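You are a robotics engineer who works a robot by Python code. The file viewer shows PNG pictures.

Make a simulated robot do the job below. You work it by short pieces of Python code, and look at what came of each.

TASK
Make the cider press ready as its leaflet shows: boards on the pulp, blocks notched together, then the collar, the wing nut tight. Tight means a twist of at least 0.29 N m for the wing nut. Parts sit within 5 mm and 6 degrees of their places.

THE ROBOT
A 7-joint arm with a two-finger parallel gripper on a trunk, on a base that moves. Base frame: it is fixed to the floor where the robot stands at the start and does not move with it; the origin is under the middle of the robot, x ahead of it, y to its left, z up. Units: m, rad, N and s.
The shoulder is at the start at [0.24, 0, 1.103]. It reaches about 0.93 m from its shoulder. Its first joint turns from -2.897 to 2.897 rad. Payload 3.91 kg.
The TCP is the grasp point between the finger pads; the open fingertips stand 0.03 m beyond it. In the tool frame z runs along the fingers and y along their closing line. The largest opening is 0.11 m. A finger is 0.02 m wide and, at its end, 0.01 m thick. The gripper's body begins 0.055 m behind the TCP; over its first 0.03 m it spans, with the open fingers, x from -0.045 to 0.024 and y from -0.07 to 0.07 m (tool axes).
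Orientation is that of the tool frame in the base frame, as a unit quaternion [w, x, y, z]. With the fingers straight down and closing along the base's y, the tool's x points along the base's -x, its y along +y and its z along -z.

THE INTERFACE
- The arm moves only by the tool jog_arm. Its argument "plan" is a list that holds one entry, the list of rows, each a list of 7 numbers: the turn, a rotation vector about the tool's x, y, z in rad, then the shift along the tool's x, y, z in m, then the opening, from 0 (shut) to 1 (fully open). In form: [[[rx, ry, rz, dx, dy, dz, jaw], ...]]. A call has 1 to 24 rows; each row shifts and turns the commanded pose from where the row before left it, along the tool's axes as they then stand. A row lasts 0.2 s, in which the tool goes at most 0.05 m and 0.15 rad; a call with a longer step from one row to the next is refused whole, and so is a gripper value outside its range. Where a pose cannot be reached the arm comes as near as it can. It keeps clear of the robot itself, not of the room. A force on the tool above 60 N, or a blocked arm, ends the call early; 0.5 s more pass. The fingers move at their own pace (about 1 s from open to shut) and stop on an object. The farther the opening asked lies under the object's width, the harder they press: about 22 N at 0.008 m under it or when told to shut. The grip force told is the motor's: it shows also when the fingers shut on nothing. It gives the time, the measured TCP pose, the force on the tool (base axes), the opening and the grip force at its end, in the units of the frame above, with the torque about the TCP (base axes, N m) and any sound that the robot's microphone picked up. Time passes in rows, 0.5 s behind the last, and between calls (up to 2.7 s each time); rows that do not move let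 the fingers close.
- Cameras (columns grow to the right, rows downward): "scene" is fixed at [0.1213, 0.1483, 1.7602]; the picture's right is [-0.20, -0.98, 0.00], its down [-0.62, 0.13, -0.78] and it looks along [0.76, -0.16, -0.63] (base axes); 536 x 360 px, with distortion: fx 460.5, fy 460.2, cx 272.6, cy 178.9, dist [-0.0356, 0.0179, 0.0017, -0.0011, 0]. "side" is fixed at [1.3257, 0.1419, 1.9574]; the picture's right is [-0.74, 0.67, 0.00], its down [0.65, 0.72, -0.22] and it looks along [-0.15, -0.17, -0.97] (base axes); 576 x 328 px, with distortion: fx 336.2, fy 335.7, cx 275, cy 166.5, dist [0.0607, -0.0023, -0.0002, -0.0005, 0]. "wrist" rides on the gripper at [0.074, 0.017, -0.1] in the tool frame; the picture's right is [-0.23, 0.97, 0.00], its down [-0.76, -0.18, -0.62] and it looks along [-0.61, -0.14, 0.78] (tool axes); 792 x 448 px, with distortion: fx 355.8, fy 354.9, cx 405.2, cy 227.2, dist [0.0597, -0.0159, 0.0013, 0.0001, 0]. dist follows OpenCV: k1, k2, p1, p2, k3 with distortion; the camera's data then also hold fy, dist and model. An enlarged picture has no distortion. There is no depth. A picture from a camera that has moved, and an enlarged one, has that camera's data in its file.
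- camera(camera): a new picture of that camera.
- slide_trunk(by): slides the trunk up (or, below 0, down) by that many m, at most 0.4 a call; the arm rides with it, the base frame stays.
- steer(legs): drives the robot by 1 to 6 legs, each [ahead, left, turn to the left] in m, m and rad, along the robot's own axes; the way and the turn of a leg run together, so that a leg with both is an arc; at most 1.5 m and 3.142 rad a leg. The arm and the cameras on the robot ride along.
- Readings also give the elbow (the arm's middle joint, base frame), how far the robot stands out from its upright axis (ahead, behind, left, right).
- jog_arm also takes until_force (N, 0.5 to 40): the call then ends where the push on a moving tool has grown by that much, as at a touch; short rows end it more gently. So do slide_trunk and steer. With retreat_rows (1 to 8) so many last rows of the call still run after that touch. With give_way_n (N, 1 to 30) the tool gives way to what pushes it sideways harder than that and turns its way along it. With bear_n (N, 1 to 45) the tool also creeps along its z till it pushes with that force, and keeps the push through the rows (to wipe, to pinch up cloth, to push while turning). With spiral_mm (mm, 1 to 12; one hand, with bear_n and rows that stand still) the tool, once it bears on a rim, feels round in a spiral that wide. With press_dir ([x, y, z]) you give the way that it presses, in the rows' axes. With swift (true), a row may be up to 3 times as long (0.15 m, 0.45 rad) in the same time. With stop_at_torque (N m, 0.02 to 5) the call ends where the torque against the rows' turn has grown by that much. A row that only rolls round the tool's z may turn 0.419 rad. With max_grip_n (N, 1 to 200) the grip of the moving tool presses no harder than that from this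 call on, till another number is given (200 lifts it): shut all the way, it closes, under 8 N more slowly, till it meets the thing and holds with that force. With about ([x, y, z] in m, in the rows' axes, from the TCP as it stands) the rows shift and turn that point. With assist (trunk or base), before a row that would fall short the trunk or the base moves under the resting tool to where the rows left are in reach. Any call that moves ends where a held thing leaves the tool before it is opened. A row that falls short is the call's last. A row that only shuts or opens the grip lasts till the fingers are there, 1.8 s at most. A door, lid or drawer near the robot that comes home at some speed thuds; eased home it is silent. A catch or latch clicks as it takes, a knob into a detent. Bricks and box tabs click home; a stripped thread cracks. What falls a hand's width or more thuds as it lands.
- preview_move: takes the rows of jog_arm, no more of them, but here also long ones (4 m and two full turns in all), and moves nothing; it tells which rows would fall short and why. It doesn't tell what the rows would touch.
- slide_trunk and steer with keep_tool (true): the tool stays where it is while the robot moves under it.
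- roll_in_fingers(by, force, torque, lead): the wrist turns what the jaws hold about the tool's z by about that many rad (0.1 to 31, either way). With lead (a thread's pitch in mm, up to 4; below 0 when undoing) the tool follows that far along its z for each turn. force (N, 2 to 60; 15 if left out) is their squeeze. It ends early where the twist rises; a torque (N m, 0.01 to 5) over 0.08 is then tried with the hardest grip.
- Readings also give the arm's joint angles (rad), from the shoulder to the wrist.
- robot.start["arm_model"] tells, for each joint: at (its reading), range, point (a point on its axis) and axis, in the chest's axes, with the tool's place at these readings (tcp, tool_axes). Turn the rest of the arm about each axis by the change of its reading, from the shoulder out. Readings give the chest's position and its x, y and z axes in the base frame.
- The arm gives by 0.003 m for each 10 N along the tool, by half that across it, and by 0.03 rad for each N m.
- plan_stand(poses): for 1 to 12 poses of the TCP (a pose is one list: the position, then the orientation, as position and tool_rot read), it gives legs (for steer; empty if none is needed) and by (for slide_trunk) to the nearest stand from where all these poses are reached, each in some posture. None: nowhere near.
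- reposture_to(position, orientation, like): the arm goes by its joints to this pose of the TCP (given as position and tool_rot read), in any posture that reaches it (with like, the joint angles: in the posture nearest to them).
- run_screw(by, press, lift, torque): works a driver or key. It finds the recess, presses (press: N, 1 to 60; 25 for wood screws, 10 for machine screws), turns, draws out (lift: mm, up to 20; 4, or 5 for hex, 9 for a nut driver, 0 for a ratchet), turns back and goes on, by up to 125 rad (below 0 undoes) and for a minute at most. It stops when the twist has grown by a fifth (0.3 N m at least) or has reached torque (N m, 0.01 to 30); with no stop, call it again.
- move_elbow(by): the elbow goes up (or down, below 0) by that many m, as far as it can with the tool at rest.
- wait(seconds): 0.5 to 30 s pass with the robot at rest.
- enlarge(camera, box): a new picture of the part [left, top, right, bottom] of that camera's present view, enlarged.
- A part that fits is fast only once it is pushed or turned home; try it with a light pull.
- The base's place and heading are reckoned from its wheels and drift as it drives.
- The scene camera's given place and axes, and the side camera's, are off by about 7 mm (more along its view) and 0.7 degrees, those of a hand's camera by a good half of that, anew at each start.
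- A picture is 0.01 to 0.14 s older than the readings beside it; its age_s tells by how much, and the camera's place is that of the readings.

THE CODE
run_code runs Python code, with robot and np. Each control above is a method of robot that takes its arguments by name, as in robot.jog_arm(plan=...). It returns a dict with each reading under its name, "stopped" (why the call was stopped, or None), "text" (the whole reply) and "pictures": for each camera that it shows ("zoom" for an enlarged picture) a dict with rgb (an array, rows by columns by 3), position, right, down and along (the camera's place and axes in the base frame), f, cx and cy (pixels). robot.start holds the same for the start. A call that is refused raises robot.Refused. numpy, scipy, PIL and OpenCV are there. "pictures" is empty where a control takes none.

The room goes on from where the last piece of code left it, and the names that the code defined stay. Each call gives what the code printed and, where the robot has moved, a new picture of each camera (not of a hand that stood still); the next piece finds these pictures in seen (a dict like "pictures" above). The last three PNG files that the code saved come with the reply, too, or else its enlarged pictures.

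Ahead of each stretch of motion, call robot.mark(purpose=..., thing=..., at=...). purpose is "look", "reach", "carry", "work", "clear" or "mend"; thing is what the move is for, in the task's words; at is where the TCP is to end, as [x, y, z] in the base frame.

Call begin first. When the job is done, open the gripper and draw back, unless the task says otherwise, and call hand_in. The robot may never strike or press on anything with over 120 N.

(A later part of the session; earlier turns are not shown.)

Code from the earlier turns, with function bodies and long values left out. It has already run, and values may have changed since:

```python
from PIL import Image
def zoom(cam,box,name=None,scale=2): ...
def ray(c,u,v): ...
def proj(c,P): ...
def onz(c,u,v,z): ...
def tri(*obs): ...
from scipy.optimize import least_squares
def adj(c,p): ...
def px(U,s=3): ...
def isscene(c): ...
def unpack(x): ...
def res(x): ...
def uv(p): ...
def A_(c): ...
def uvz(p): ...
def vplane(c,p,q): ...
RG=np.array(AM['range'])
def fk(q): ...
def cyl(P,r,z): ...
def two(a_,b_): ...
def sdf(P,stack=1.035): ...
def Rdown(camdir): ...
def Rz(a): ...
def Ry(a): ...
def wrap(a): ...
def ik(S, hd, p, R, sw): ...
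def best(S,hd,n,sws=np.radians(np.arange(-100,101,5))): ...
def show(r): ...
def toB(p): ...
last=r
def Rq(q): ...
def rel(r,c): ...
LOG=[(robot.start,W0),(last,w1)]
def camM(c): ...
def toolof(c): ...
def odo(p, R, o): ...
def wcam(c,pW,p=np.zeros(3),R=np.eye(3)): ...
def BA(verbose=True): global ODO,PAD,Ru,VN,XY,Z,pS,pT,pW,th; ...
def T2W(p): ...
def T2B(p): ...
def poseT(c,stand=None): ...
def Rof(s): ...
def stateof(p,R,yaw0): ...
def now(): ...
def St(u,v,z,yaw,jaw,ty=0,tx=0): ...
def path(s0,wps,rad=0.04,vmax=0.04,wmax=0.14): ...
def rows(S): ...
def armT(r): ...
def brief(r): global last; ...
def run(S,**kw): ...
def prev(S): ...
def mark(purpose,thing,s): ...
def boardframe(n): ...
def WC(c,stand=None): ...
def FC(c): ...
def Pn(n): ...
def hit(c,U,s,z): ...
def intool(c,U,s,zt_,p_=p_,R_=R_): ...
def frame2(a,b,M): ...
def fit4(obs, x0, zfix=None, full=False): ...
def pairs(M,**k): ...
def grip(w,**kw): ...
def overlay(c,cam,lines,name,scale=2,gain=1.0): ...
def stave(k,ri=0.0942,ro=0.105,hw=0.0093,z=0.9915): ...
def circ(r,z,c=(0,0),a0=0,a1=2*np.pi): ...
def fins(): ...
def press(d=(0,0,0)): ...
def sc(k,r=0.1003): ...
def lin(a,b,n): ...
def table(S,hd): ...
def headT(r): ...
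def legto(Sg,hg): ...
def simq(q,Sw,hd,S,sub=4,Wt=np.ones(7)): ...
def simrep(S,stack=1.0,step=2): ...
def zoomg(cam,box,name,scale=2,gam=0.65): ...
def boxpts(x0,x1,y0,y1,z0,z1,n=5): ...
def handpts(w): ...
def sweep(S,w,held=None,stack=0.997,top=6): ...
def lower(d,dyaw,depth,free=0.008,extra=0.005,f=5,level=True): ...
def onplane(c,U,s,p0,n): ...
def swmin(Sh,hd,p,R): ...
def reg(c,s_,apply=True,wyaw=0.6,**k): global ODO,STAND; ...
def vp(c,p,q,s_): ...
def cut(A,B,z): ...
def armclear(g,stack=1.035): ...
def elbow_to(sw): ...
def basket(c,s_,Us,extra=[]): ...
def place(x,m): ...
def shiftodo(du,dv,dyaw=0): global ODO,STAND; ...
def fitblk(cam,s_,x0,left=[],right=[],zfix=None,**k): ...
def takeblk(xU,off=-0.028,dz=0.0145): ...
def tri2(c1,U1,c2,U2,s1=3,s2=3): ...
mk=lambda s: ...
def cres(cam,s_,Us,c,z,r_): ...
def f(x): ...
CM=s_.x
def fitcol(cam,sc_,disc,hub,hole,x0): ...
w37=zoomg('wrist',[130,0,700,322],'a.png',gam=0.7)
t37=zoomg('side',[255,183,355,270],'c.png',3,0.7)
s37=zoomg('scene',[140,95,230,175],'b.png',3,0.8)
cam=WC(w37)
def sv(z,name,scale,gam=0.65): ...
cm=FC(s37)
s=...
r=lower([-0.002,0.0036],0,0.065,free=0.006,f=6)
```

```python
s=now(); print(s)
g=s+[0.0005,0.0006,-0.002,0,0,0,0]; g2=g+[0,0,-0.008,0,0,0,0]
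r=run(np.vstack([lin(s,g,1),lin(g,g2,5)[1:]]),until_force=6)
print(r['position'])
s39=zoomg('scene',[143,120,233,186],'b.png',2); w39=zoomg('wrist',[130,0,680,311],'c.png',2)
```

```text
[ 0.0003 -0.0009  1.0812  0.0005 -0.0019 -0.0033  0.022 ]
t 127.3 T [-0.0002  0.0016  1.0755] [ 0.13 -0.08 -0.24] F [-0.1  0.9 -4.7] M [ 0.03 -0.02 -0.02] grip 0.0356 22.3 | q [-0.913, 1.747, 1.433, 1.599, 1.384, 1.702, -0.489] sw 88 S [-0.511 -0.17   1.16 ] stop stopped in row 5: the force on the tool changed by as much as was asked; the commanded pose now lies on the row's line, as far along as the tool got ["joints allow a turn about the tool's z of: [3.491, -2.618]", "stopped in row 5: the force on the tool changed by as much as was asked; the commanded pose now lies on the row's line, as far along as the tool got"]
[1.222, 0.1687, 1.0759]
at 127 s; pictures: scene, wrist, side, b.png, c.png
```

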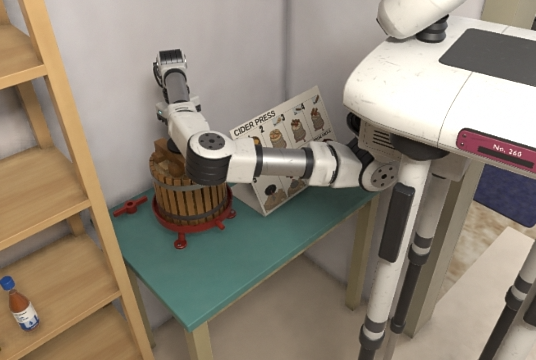

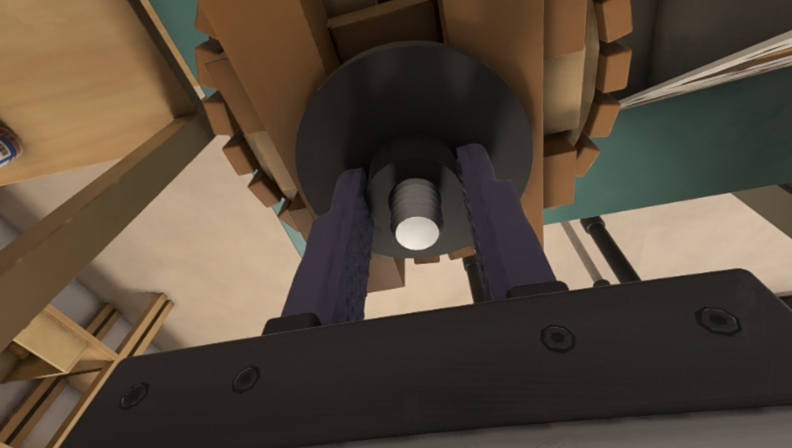

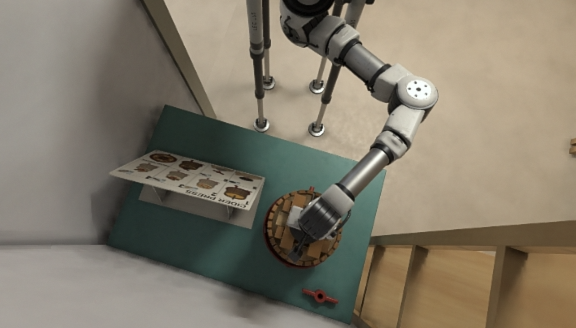

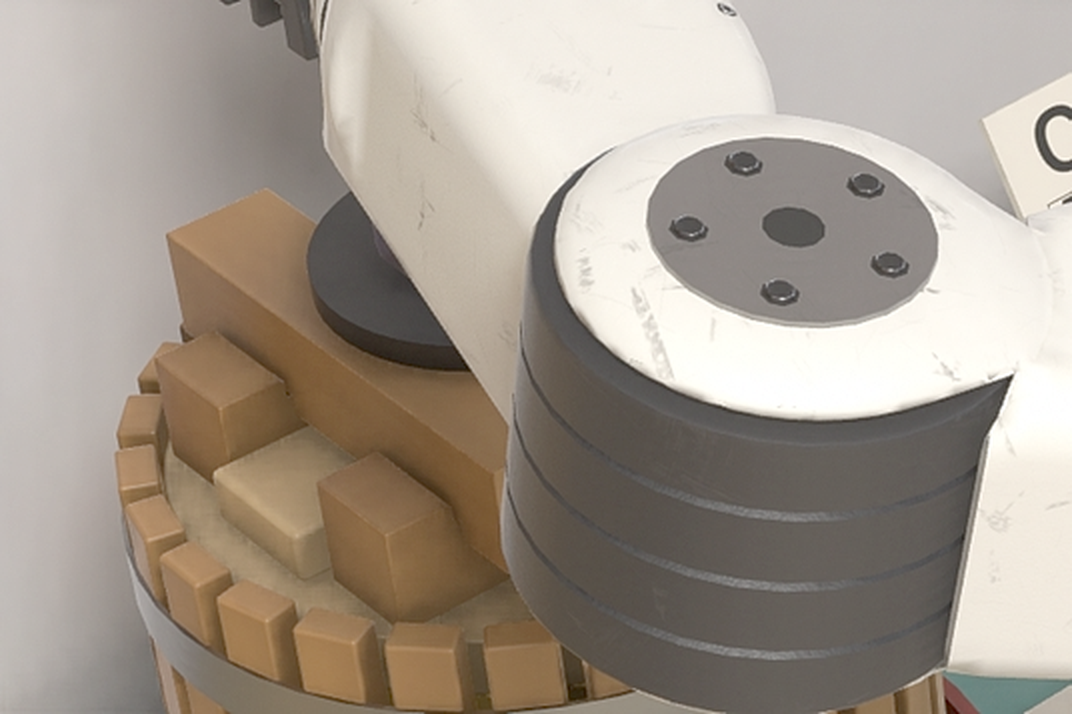

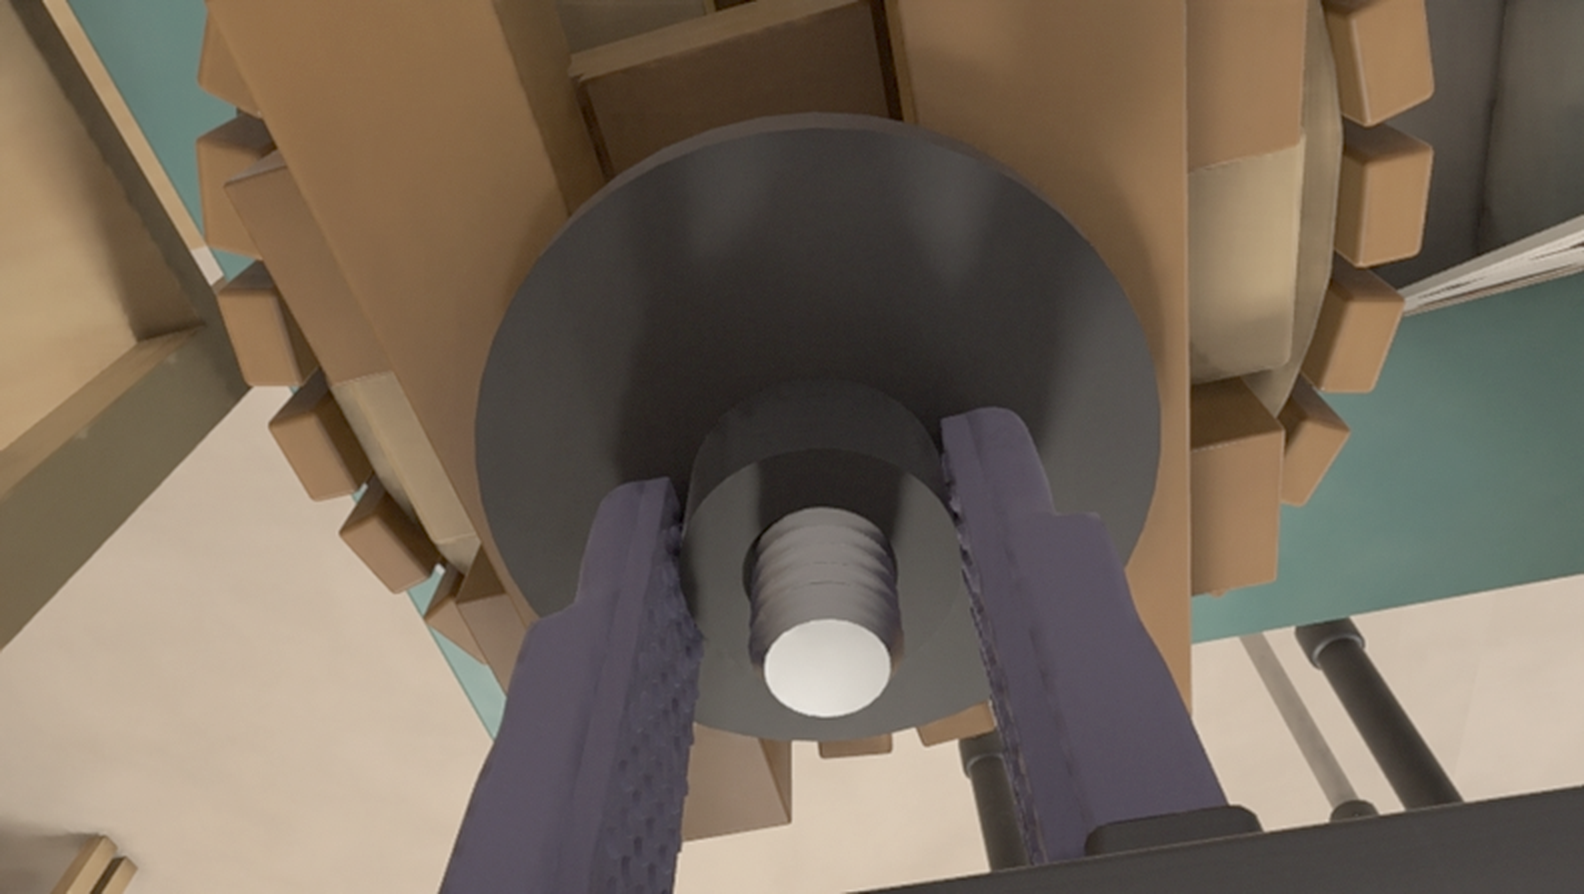

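```python
Sg=np.r_[-0.385,-0.108,1.162]; hd=headT(last); print(np.degrees(hd))
for nm,p in [('nut',(0.186,0.128,0.776)),('above',(0.18,0.128,0.9)),('high',(0.16,0.12,1.14)),('sp',(0,0,1.12)),('spnear',(-0.045,-0.012,1.10))]:
  for yaw in (-90,90):
    o=[]
    for sw in (50,60,70,80,90):
        k=ik(Sg,hd,np.array(p),Rof(St(*p,yaw,0.05)),np.radians(sw))
        if k is None: o.append('far'); continue
        q,g=k
        if sw in (60,80): o.append((sw,q.round(2),armclear(g,1.065)))
    print(nm,yaw,o)
for yaw in (-90,90):
    print(yaw); sweep(np.array([St(0.126,0.062,1.14,yaw,0.056),St(0.176,0.128,1.08,yaw,0.056),St(0.176,0.128,0.83,yaw,0.056),St(0.186,0.128,0.81,yaw,0.056),St(0.186,0.128,0.776,yaw,0.056)]),0.056,stack=1.04,top=8)
print(RG)
```

```text
12.847506279184726
nut -90 [(60, array([-0.66,  1.59,  2.16,  1.14,  1.28,  1.05,  1.39]), (0.0313, 'stack')), (80, array([-0.74,  1.42,  1.87,  1.14,  1.58,  1.24,  1.36]), (0.0363, 'basket'))]
nut 90 [(60, array([-0.66,  1.59,  2.16,  1.14,  1.28,  1.05, -1.75]), (0.0313, 'stack')), (80, array([-0.74,  1.42,  1.87,  1.14,  1.58,  1.24, -1.78]), (0.0363, 'basket'))]
above -90 [(60, array([-0.74,  1.8 ,  2.05,  1.31,  1.2 ,  1.19,  1.36]), (0.0384, 'shelf')), (80, array([-0.81,  1.6 ,  1.77,  1.31,  1.49,  1.39,  1.31]), (0.0223, 'shelf'))]
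above 90 [(60, array([-0.74,  1.8 ,  2.05,  1.31,  1.2 ,  1.19, -1.78]), (0.0384, 'shelf')), (80, array([-0.81,  1.6 ,  1.77,  1.31,  1.49,  1.39, -1.83]), (0.0223, 'shelf'))]
high -90 [(60, array([-0.83,  2.12,  1.81,  1.29,  0.98,  1.52,  1.42]), (0.0618, 'shelf')), (80, array([-0.85,  1.91,  1.52,  1.29,  1.25,  1.71,  1.33]), (0.037, 'shelf'))]
high 90 [(60, array([-0.83,  2.12,  1.81,  1.29,  0.98,  1.52, -1.72]), (0.0618, 'shelf')), (80, array([-0.85,  1.91,  1.52,  1.29,  1.25,  1.71, -1.81]), (0.037, 'shelf'))]
sp -90 [(60, array([-1.22,  2.2 ,  1.47,  2.06,  0.96,  1.37,  0.98]), (0.1347, 'shelf')), (80, array([-1.16,  1.91,  1.31,  2.06,  1.15,  1.63,  0.84]), (0.1003, 'shelf'))]
sp 90 [(60, array([-1.22,  2.2 ,  1.47,  2.06,  0.96,  1.37, -2.16]), (0.1347, 'shelf')), (80, array([-1.16,  1.91,  1.31,  2.06,  1.15,  1.63, -2.3 ]), (0.1003, 'shelf'))]
spnear -90 [(60, array([-1.32,  2.19,  1.41,  2.23,  0.98,  1.32,  0.91]), (0.1582, 'shelf')), (80, array([-1.24,  1.89,  1.29,  2.23,  1.15,  1.59,  0.76]), (0.1236, 'shelf'))]
spnear 90 [(60, array([-1.32,  2.19,  1.41,  2.23,  0.98,  1.32, -2.23]), (0.1582, 'shelf')), (80, array([-1.24,  1.89,  1.29,  2.23,  1.15,  1.59, -2.38]), (0.1236, 'shelf'))]
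-90
   ('body', 'wall') 8 [0.186 0.128 0.81 ]
   ('wrist', 'wall') 15 [0.186 0.128 0.81 ]
   ('fing', 'wall') 23 [0.186 0.128 0.81 ]
   ('cam', 'basket') 36 [0.176 0.128 0.83 ]
   ('body', 'tray') 40 [0.186 0.128 0.776]
   ('box', 'wall') 45 [0.186 0.128 0.81 ]
   ('body', 'basket') 50 [0.176 0.128 0.913]
   ('cam', 'stack') 51 [0.176 0.128 0.913]
90
   ('body', 'wall') 8 [0.186 0.128 0.81 ]
   ('wrist', 'wall') 15 [0.186 0.128 0.81 ]
   ('fing', 'wall') 23 [0.186 0.128 0.81 ]
   ('cam', 'wall') 29 [0.186 0.128 0.81 ]
   ('body', 'tray') 40 [0.186 0.128 0.776]
   ('cam', 'shelf') 40 [0.176 0.128 1.08 ]
   ('box', 'wall') 45 [0.186 0.128 0.81 ]
   ('body', 'basket') 50 [0.176 0.128 0.913]
[[-2.8623  2.8623]
 [-1.1519  2.1642]
 [-2.5656  2.5656]
 [ 0.0349  2.5656]
 [-2.8623  2.8623]
 [-2.0071  2.0071]
 [-3.002   3.002 ]]
at 127 s; pictures: none, as the robot has not moved
```

```python
s=now()
S0=path(s,[St(s[0],s[1],1.125,0,0.056),St(0.02,0.02,1.14,90,0.056)],rad=0.01)
G=simq(last['joint angles'],armT(last)['S'],hd,S0); q0=G[-1]['q']; print(q0,G[-1]['sw'])
for Sg in [(-0.385,-0.108),(-0.385,-0.12),(-0.395,-0.115),(-0.405,-0.11),(-0.415,-0.105),(-0.425,-0.1)]:
    d=np.array(Sg)-armT(last)['S'][:2]
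    s1=S0[-1]+np.r_[d,0,0,0,0,0]
    S1=path(s1,[St(0.176,0.128,1.08,90,0.056),St(0.176,0.128,0.83,90,0.056),St(0.186,0.128,0.81,90,0.056),St(0.186,0.128,0.776,90,0.056)],rad=0.02)
    G=simq(q0,np.r_[Sg,1.16],hd,S1)
    print(Sg,[(round(float(s_[2]),3),round(g['sw']),round(armclear(g,1.04)[0]*1000),armclear(g,1.04)[1][:2]) for s_,g in list(zip(S1[1:],G))[::-2][::-1]],G[-1]['q'])
```

```text
[-0.8696  1.929   1.4964  1.4155  1.2259  1.694  -1.9273] 79.37567705897114
(-0.385, -0.108) [(1.107, 80, 37, 'sh'), (1.04, 80, 25, 'sh'), (0.964, 80, 21, 'sh'), (0.889, 80, 21, 'sh'), (0.815, 80, 30, 'sh'), (0.776, 80, 36, 'ba')] [-0.7385  1.4225  1.8622  1.1457  1.5892  1.2451 -1.7785]
(-0.385, -0.12) [(1.109, 80, 47, 'sh'), (1.044, 80, 34, 'sh'), (0.968, 80, 29, 'sh'), (0.891, 80, 29, 'sh'), (0.816, 81, 38, 'sh'), (0.776, 81, 31, 'st')] [-0.7433  1.4187  1.8567  1.1182  1.5859  1.2482 -1.7457]
(-0.395, -0.115) [(1.109, 80, 46, 'sh'), (1.045, 80, 35, 'sh'), (0.968, 80, 30, 'sh'), (0.892, 80, 30, 'sh'), (0.816, 81, 40, 'sh'), (0.776, 81, 29, 'st')] [-0.708   1.415   1.8515  1.0739  1.5771  1.2507 -1.7355]
(-0.405, -0.11) [(1.11, 80, 46, 'sh'), (1.046, 80, 37, 'sh'), (0.969, 80, 32, 'sh'), (0.892, 80, 32, 'sh'), (0.816, 81, 41, 'st'), (0.776, 81, 27, 'st')] [-0.6715  1.4109  1.8459  1.0268  1.5681  1.2535 -1.7234]
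(-0.415, -0.105) [(1.111, 80, 47, 'sh'), (1.049, 80, 39, 'sh'), (0.971, 80, 34, 'sh'), (0.893, 80, 34, 'sh'), (0.816, 81, 39, 'st'), (0.776, 81, 24, 'st')] [-0.6337  1.4064  1.8399  0.9761  1.5588  1.2566 -1.7093]
(-0.425, -0.1) [(1.112, 80, 47, 'sh'), (1.052, 80, 42, 'sh'), (0.973, 80, 36, 'sh'), (0.894, 80, 37, 'sh'), (0.817, 81, 38, 'st'), (0.776, 81, 21, 'st')] [-0.594   1.4015  1.8333  0.9213  1.5493  1.2601 -1.6927]
at 127 s; pictures: none, as the robot has not moved
```

```python
print(max(armT(r)['S'][0] for r,_ in LOG))
s=now(); g=St(s[0],s[1],1.138,90,0.056)
mark('clear','collar',g)
grip(0.056)
s=now(); m=s.copy(); m[2]+=0.012
r=run(path(s,[m,g],rad=0.006))
t40=zoomg('side',[255,183,355,270],'a.png',2); s40=zoomg('scene',[143,120,233,186],'b.png',2); w40=zoomg('wrist',[130,0,680,311],'c.png',2)
```

```text
-0.33200922598351496
t 128.0 T [0.0002 0.0011 1.0753] [ 0.14 -0.13 -0.19] F [0.4 0.  0.5] M [ 0.   -0.01  0.03] grip 0.0557 0.1 | q [-0.915, 1.747, 1.433, 1.6, 1.384, 1.702, -0.489] sw 88 S [-0.511 -0.17   1.16 ] stop None ['mean force: [0.18, -0.16, -1.19]', "joints allow a turn about the tool's z of: [3.491, -2.618]"]
t 131.1 T [-0.0006  0.0006  1.1382] [89.73  0.25  0.08] F [-0.5  0.2 -0.3] M [-0.01  0.01  0.02] grip 0.0557 0.1 | q [-0.911, 1.934, 1.47, 1.531, 1.21, 1.682, -2.0] sw 79 S [-0.511 -0.17   1.161] stop None ["joints allow a turn about the tool's z of: [5.061, -1.047]"]
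at 131 s; pictures: scene, wrist, side, a.png, b.png, c.png
```

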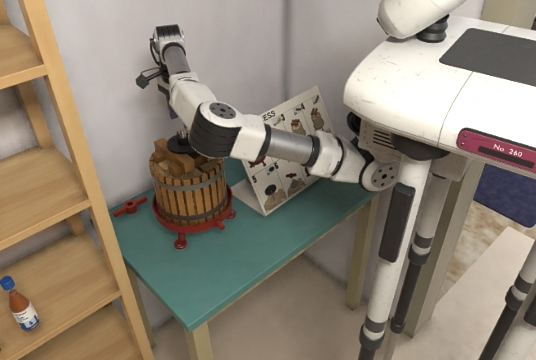

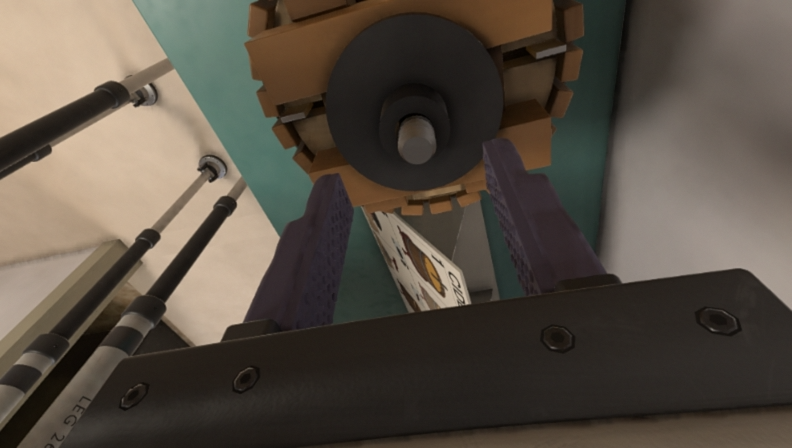

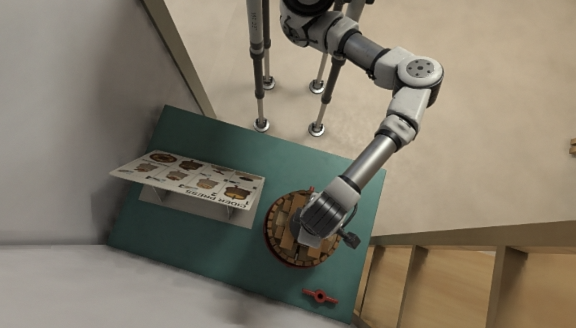

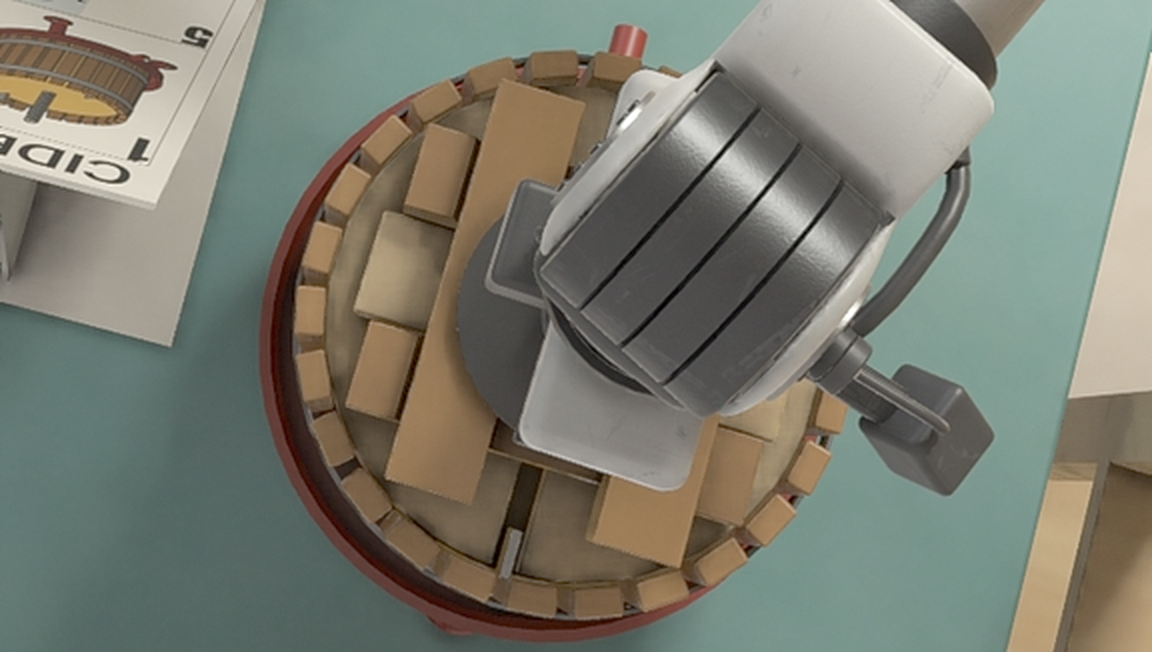

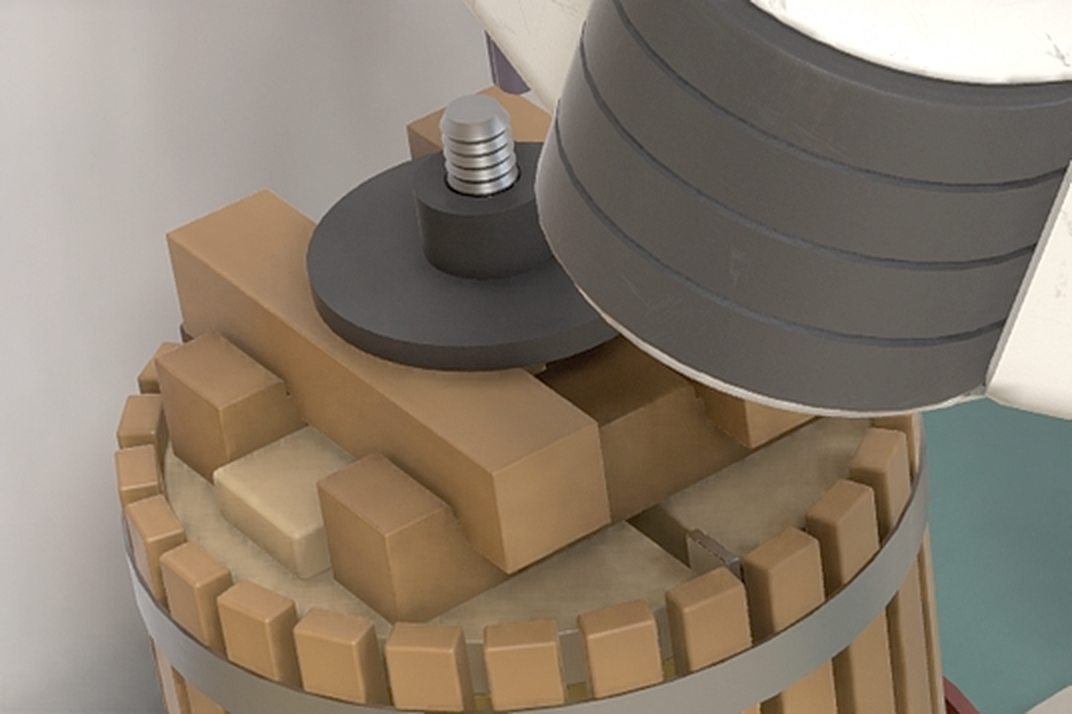

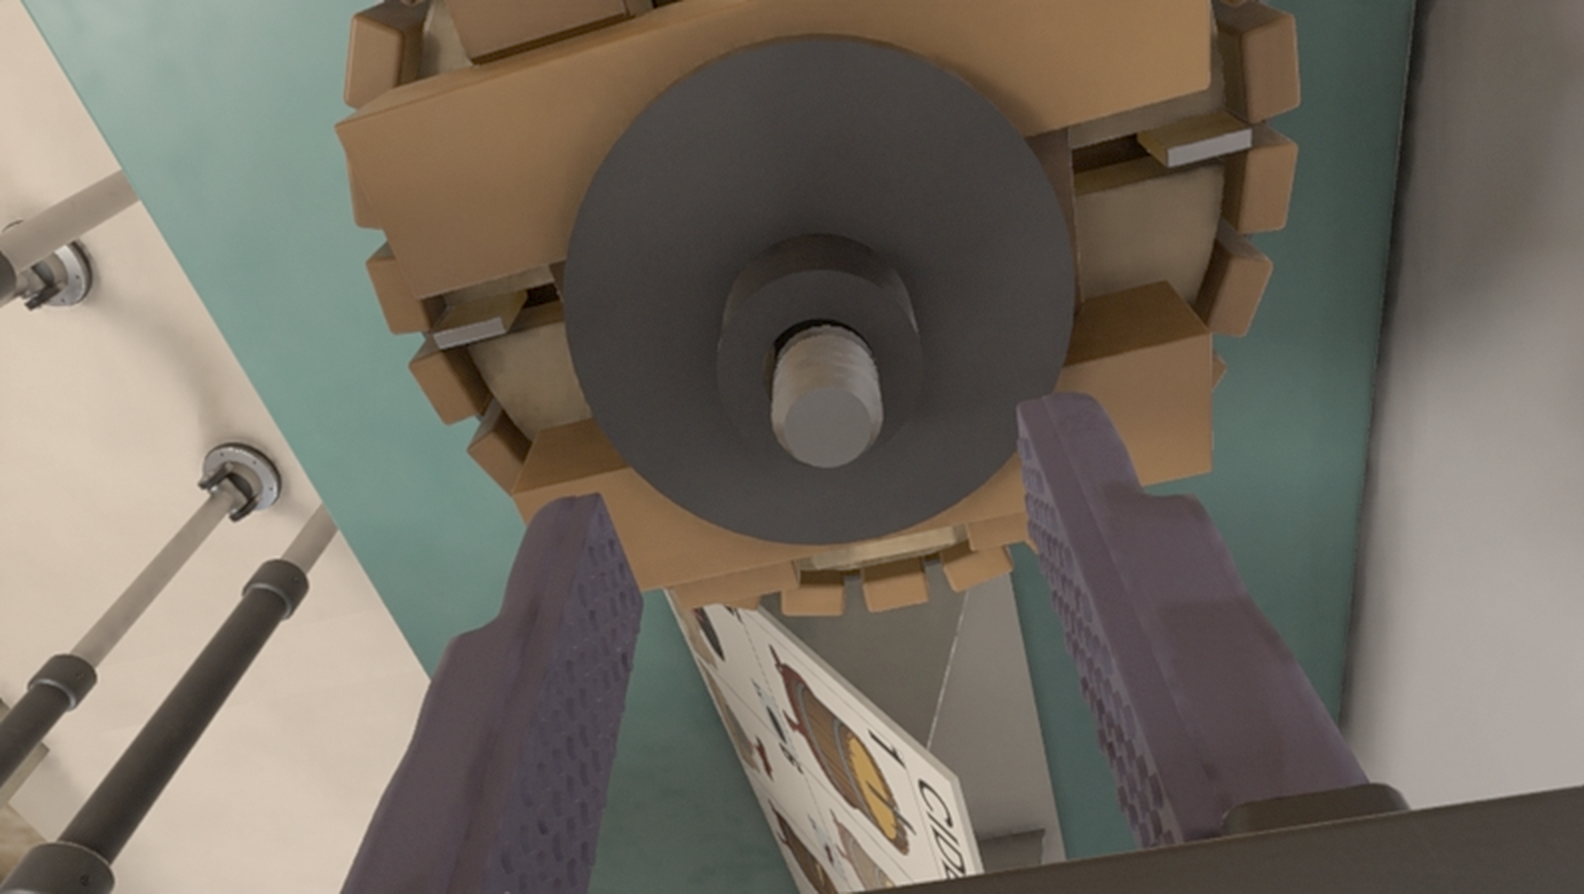

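```python
print(reg(w40,2,apply=False,sp=(830,424),finF=(1208,147),finN=(470,332)))
mark('reach','wing nut',St(0.186,0.128,0.776,90,0.056))
lg=legto([-0.397,-0.112],headT(last)); lg[2]=0.0; print(lg)
r=robot.steer(legs=[lg]); brief(r)
w41=zoomg('wrist',[0,0,550,311],'a.png',2); s41=zoomg('scene',[100,185,160,225],'b.png',2); t41=zoomg('side',[290,278,350,312],'c.png',2)
```

```text
fit [0.0029 0.0079 0.0187] [0.13] rms 4.24
[0.0029 0.0079 0.0187 0.0023]
[-0.7449 -0.223 ] 12.839410731597107 [-0.631  -0.1653]
[0.12391034268737522, 0.03088805467090206, 0.0]
t 132.9 T [0.1124 0.0574 1.1385] [89.57  0.24  0.04] F [-0.4 -0.2  0.8] M [-0.02 -0.01 -0.01] grip 0.0557 0.1 | q [-0.911, 1.934, 1.47, 1.531, 1.21, 1.682, -1.998] sw 79 S [-0.396 -0.112  1.162] stop None []
at 133 s; pictures: scene, wrist, side, a.png, b.png, c.png
```

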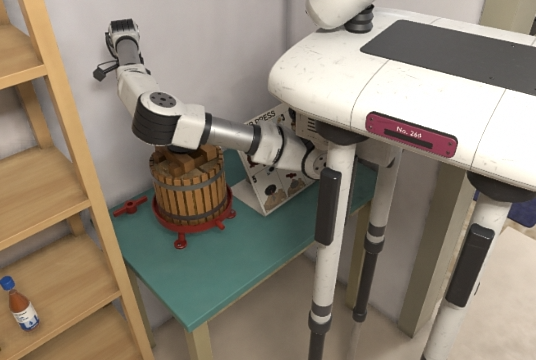

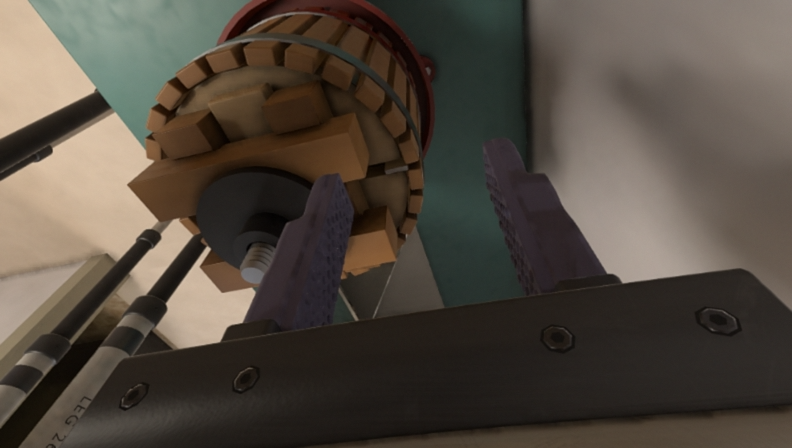

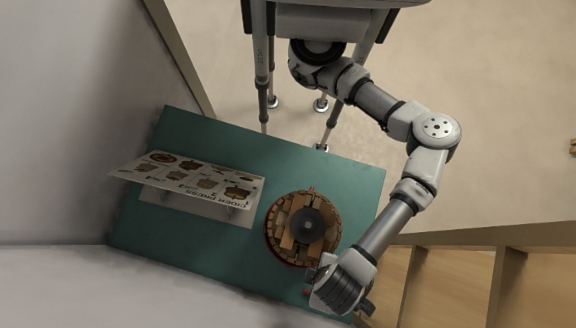

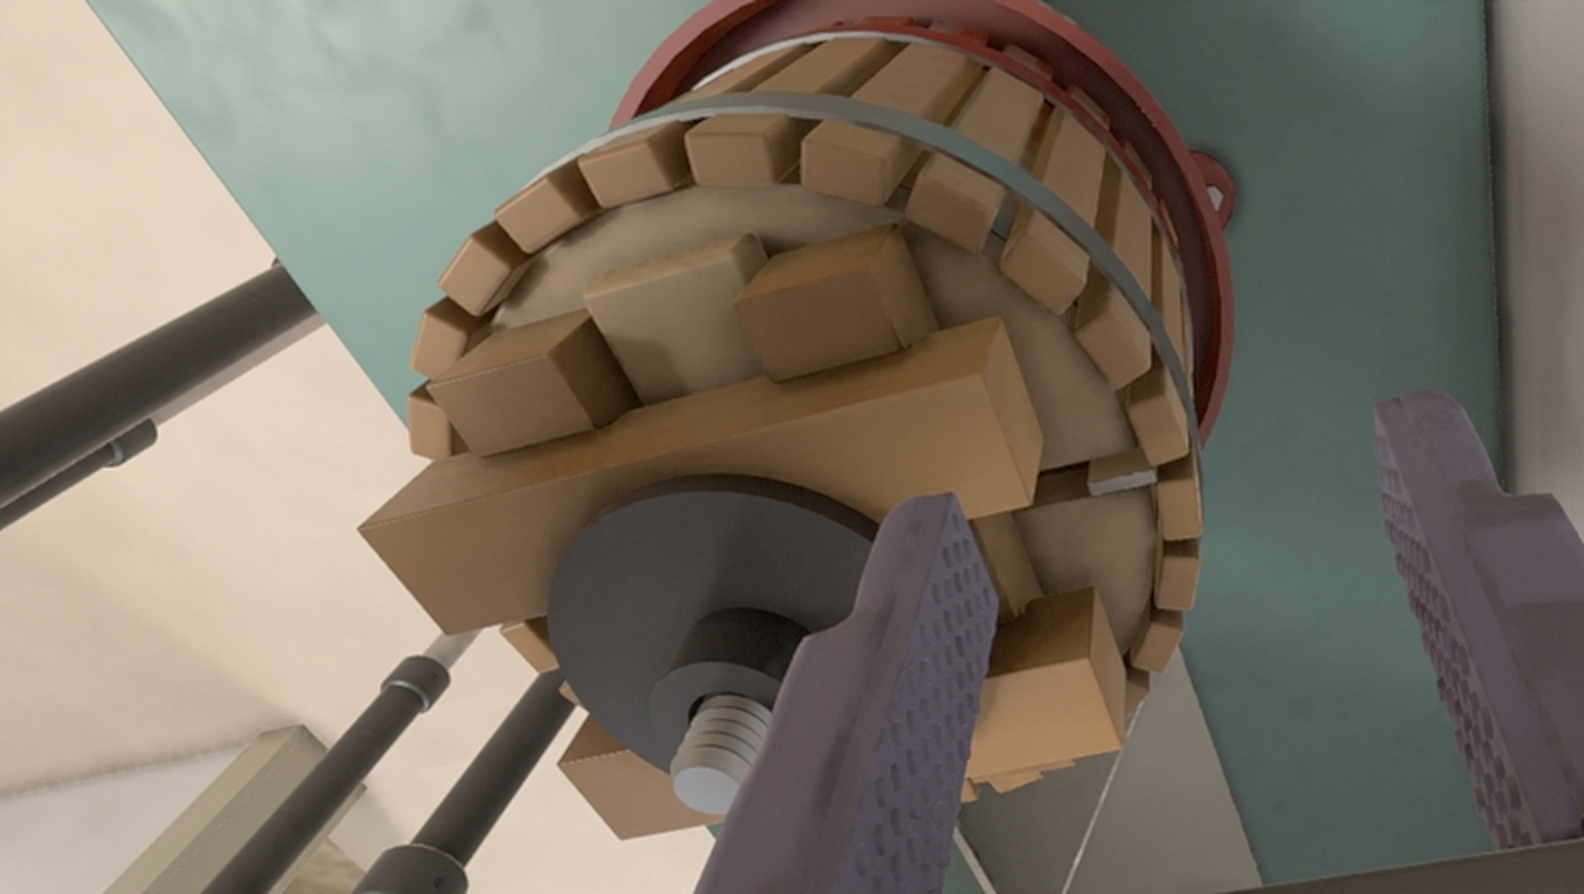

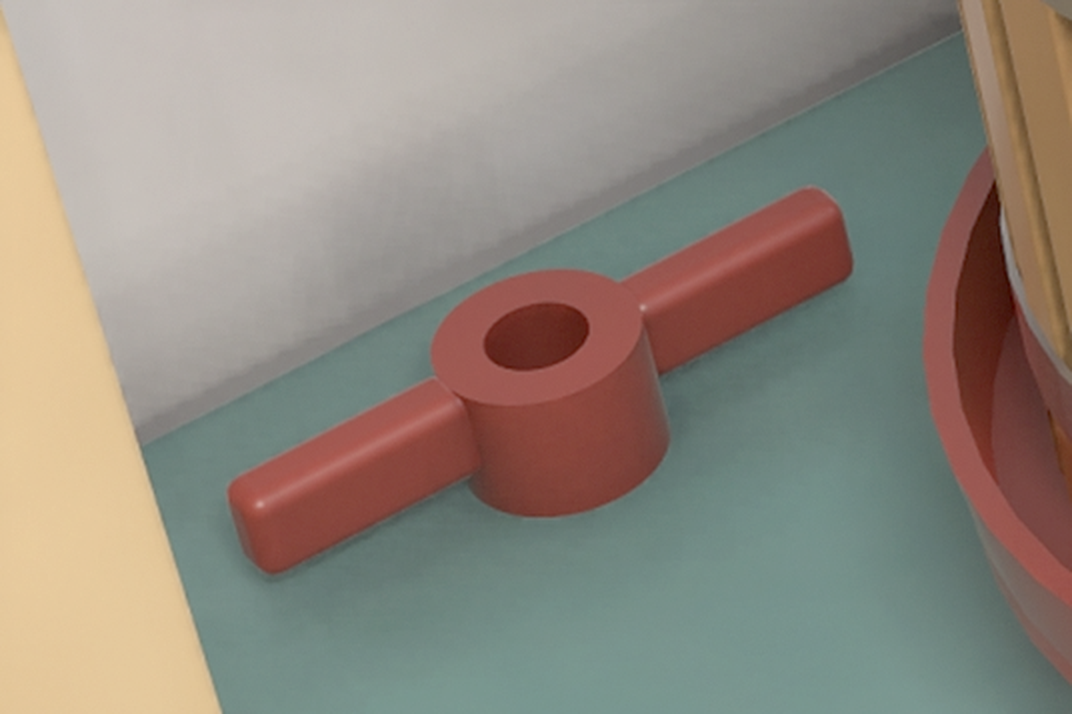

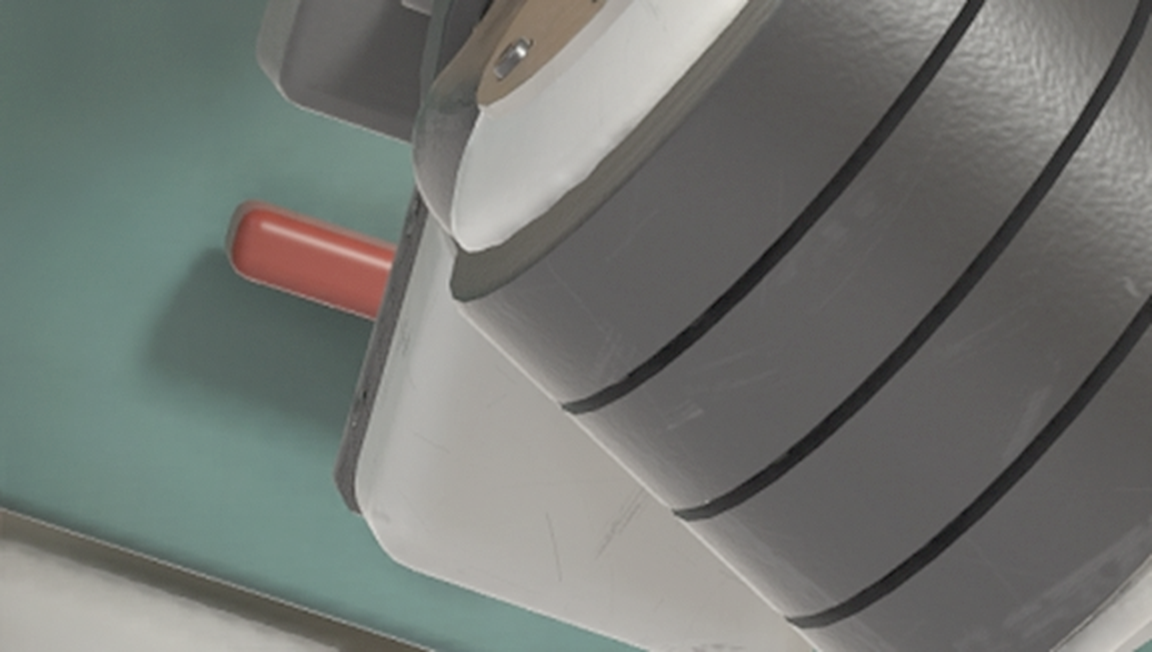

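```python
for n in ('sp','finF','finN','nut'): print(n,Pn(n))
print(reg(w40,2,apply=False,sp=(830,424),finF=(1167,158),finN=(503,325)))
print(basket(w41,2,[(466,283),(521,222),(618,176),(728,157),(843,170),(950,215),(1045,272),(1115,347),(1158,425),(1180,505)],extra=[((0,0,1.0826),(706,790))]))
print(reg(w41,2,apply=False,sp=(706,790),finF=(1091,490)))
print(hit(WC(w41),(706,790),2,1.0826), hit(FC(s41),(537,337),2,0.768))
print([hit(WC(w41),U,2,0.741) for U in [(1481,10),(1499,400)]],[hit(WC(w40),U,2,0.741) for U in [(1416,10),(1340,720)]])
t41=zoomg('side',[255,183,355,270],'c.png',3)
```

```text
sp [0.     0.     1.0826]
finF [0.0787 0.0002 0.9894]
finN [-0.0787  0.0002  0.9894]
nut [0.1859 0.1278 0.7682]
fit [ 0.0013 -0.0003 -0.0018] [0.33] rms 0.75
[ 0.0013 -0.0003 -0.0018  0.0058]
fit [0.0014 0.0004 0.9922] [1.05] rms 1.92
[0.0014 0.0004 0.9922 0.0183]
fit [-0.0003 -0.0002  0.0002] [-0.21] rms 0.0
[-0.0003 -0.0002  0.0002 -0.0037]
[-0.0005 -0.0004  1.0826] [0.186  0.1274 0.768 ]
[array([0.2423, 0.0432, 0.741 ]), array([ 0.2437, -0.1314,  0.741 ])] [array([ 0.2446, -0.0395,  0.741 ]), array([ 0.2472, -0.439 ,  0.741 ])]
at 133 s; pictures: c.png
```

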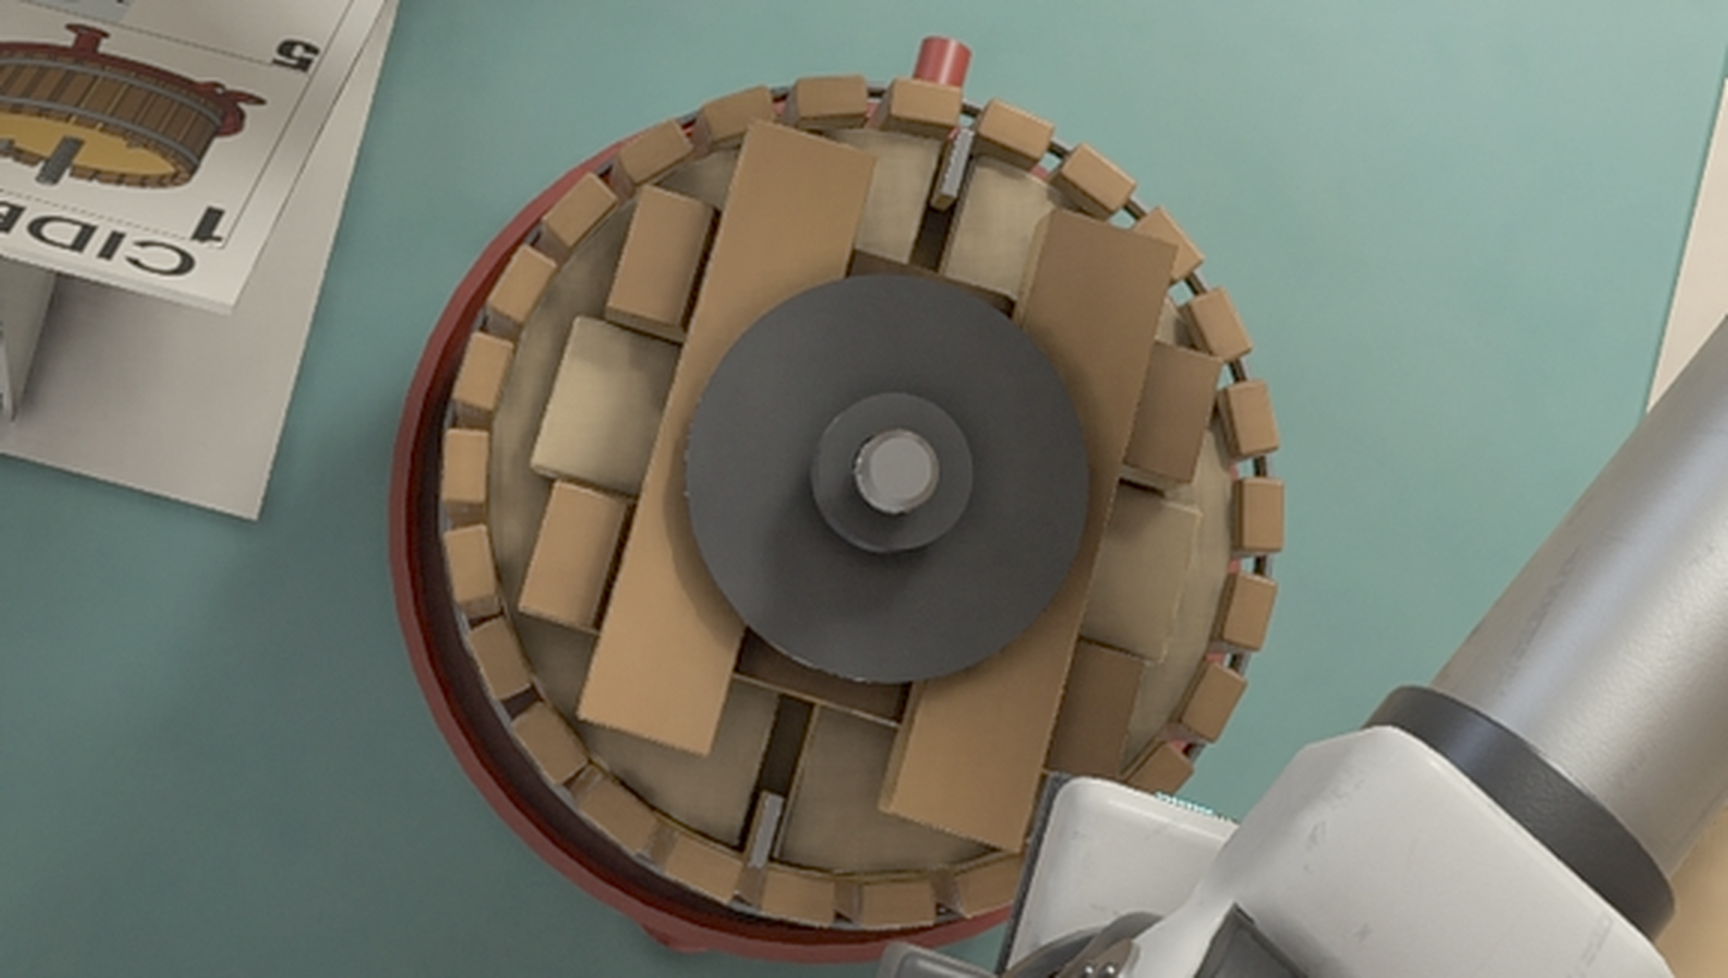

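```python
s=now()
S=path(s,[St(0.175,0.127,1.07,90.5,0.056),St(0.175,0.127,0.86,90.5,0.056),St(0.181,0.128,0.815,90.5,0.056)],rad=0.04,vmax=0.035)
simrep(S,1.04,2); sweep(S,0.056,stack=1.04); p=prev(np.vstack([S,St(0.186,0.128,0.775,90.5,0.056)]))
```

```text
[(1.131, 79, 57, 'shelf'), (1.096, 80, 42, 'shelf'), (1.044, 81, 33, 'shelf'), (0.979, 81, 28, 'shelf'), (0.914, 81, 28, 'shelf'), (0.849, 81, 32, 'shelf'), (0.815, 81, 37, 'shelf')] [-0.7448  1.472   1.8281  1.1615  1.5601  1.2957 -1.7836]
   ('body', 'wall') 13 [0.181 0.128 0.815]
   ('wrist', 'wall') 20 [0.181 0.128 0.815]
   ('fing', 'wall') 28 [0.181 0.128 0.815]
   ('cam', 'wall') 35 [0.181 0.128 0.815]
   ('cam', 'shelf') 40 [0.181 0.128 0.815]
   ('body', 'basket') 49 [0.175 0.127 0.935]
14 rows; every row is in reach
at 133 s; pictures: scene, wrist, side
```

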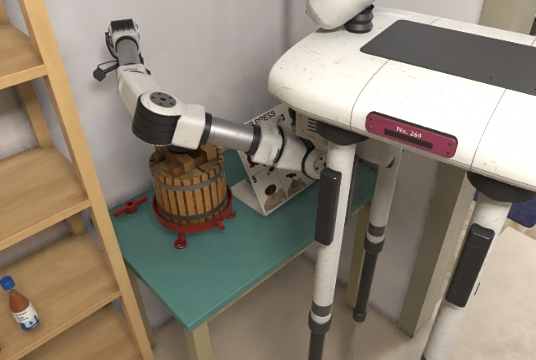

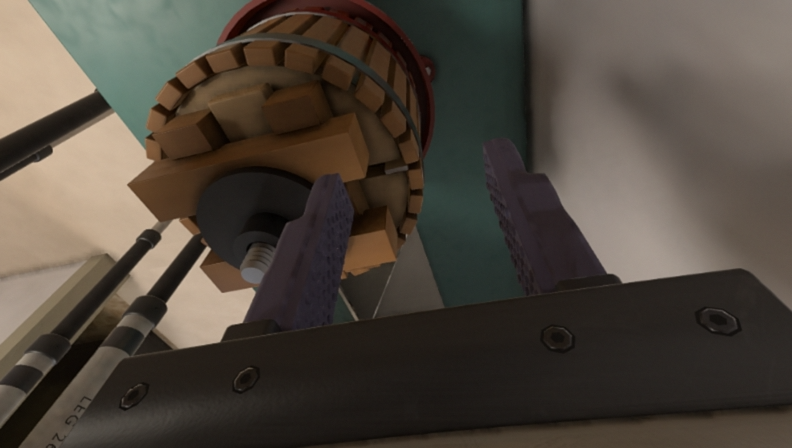

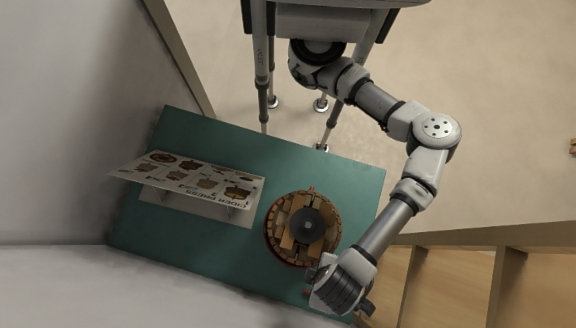

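```python
r=run(S)
w42=zoomg('wrist',[130,0,680,311],'a.png',2); s42=zoomg('scene',[70,105,250,225],'b.png',3); t42=zoomg('side',[250,190,430,320],'c.png',3)
```

```text
t 135.8 T [0.182  0.1276 0.8135] [90.61  0.01  0.46] F [-0.3 -0.7 -0.5] M [ 0.01  0.01 -0.03] grip 0.0557 0.0 | q [-0.733, 1.48, 1.84, 1.147, 1.539, 1.295, -1.778] sw 80 S [-0.396 -0.11   1.161] stop None ["joints allow a turn about the tool's z of: [4.712, -1.222]"]
at 136 s; pictures: scene, wrist, side, a.png, b.png, c.png
```

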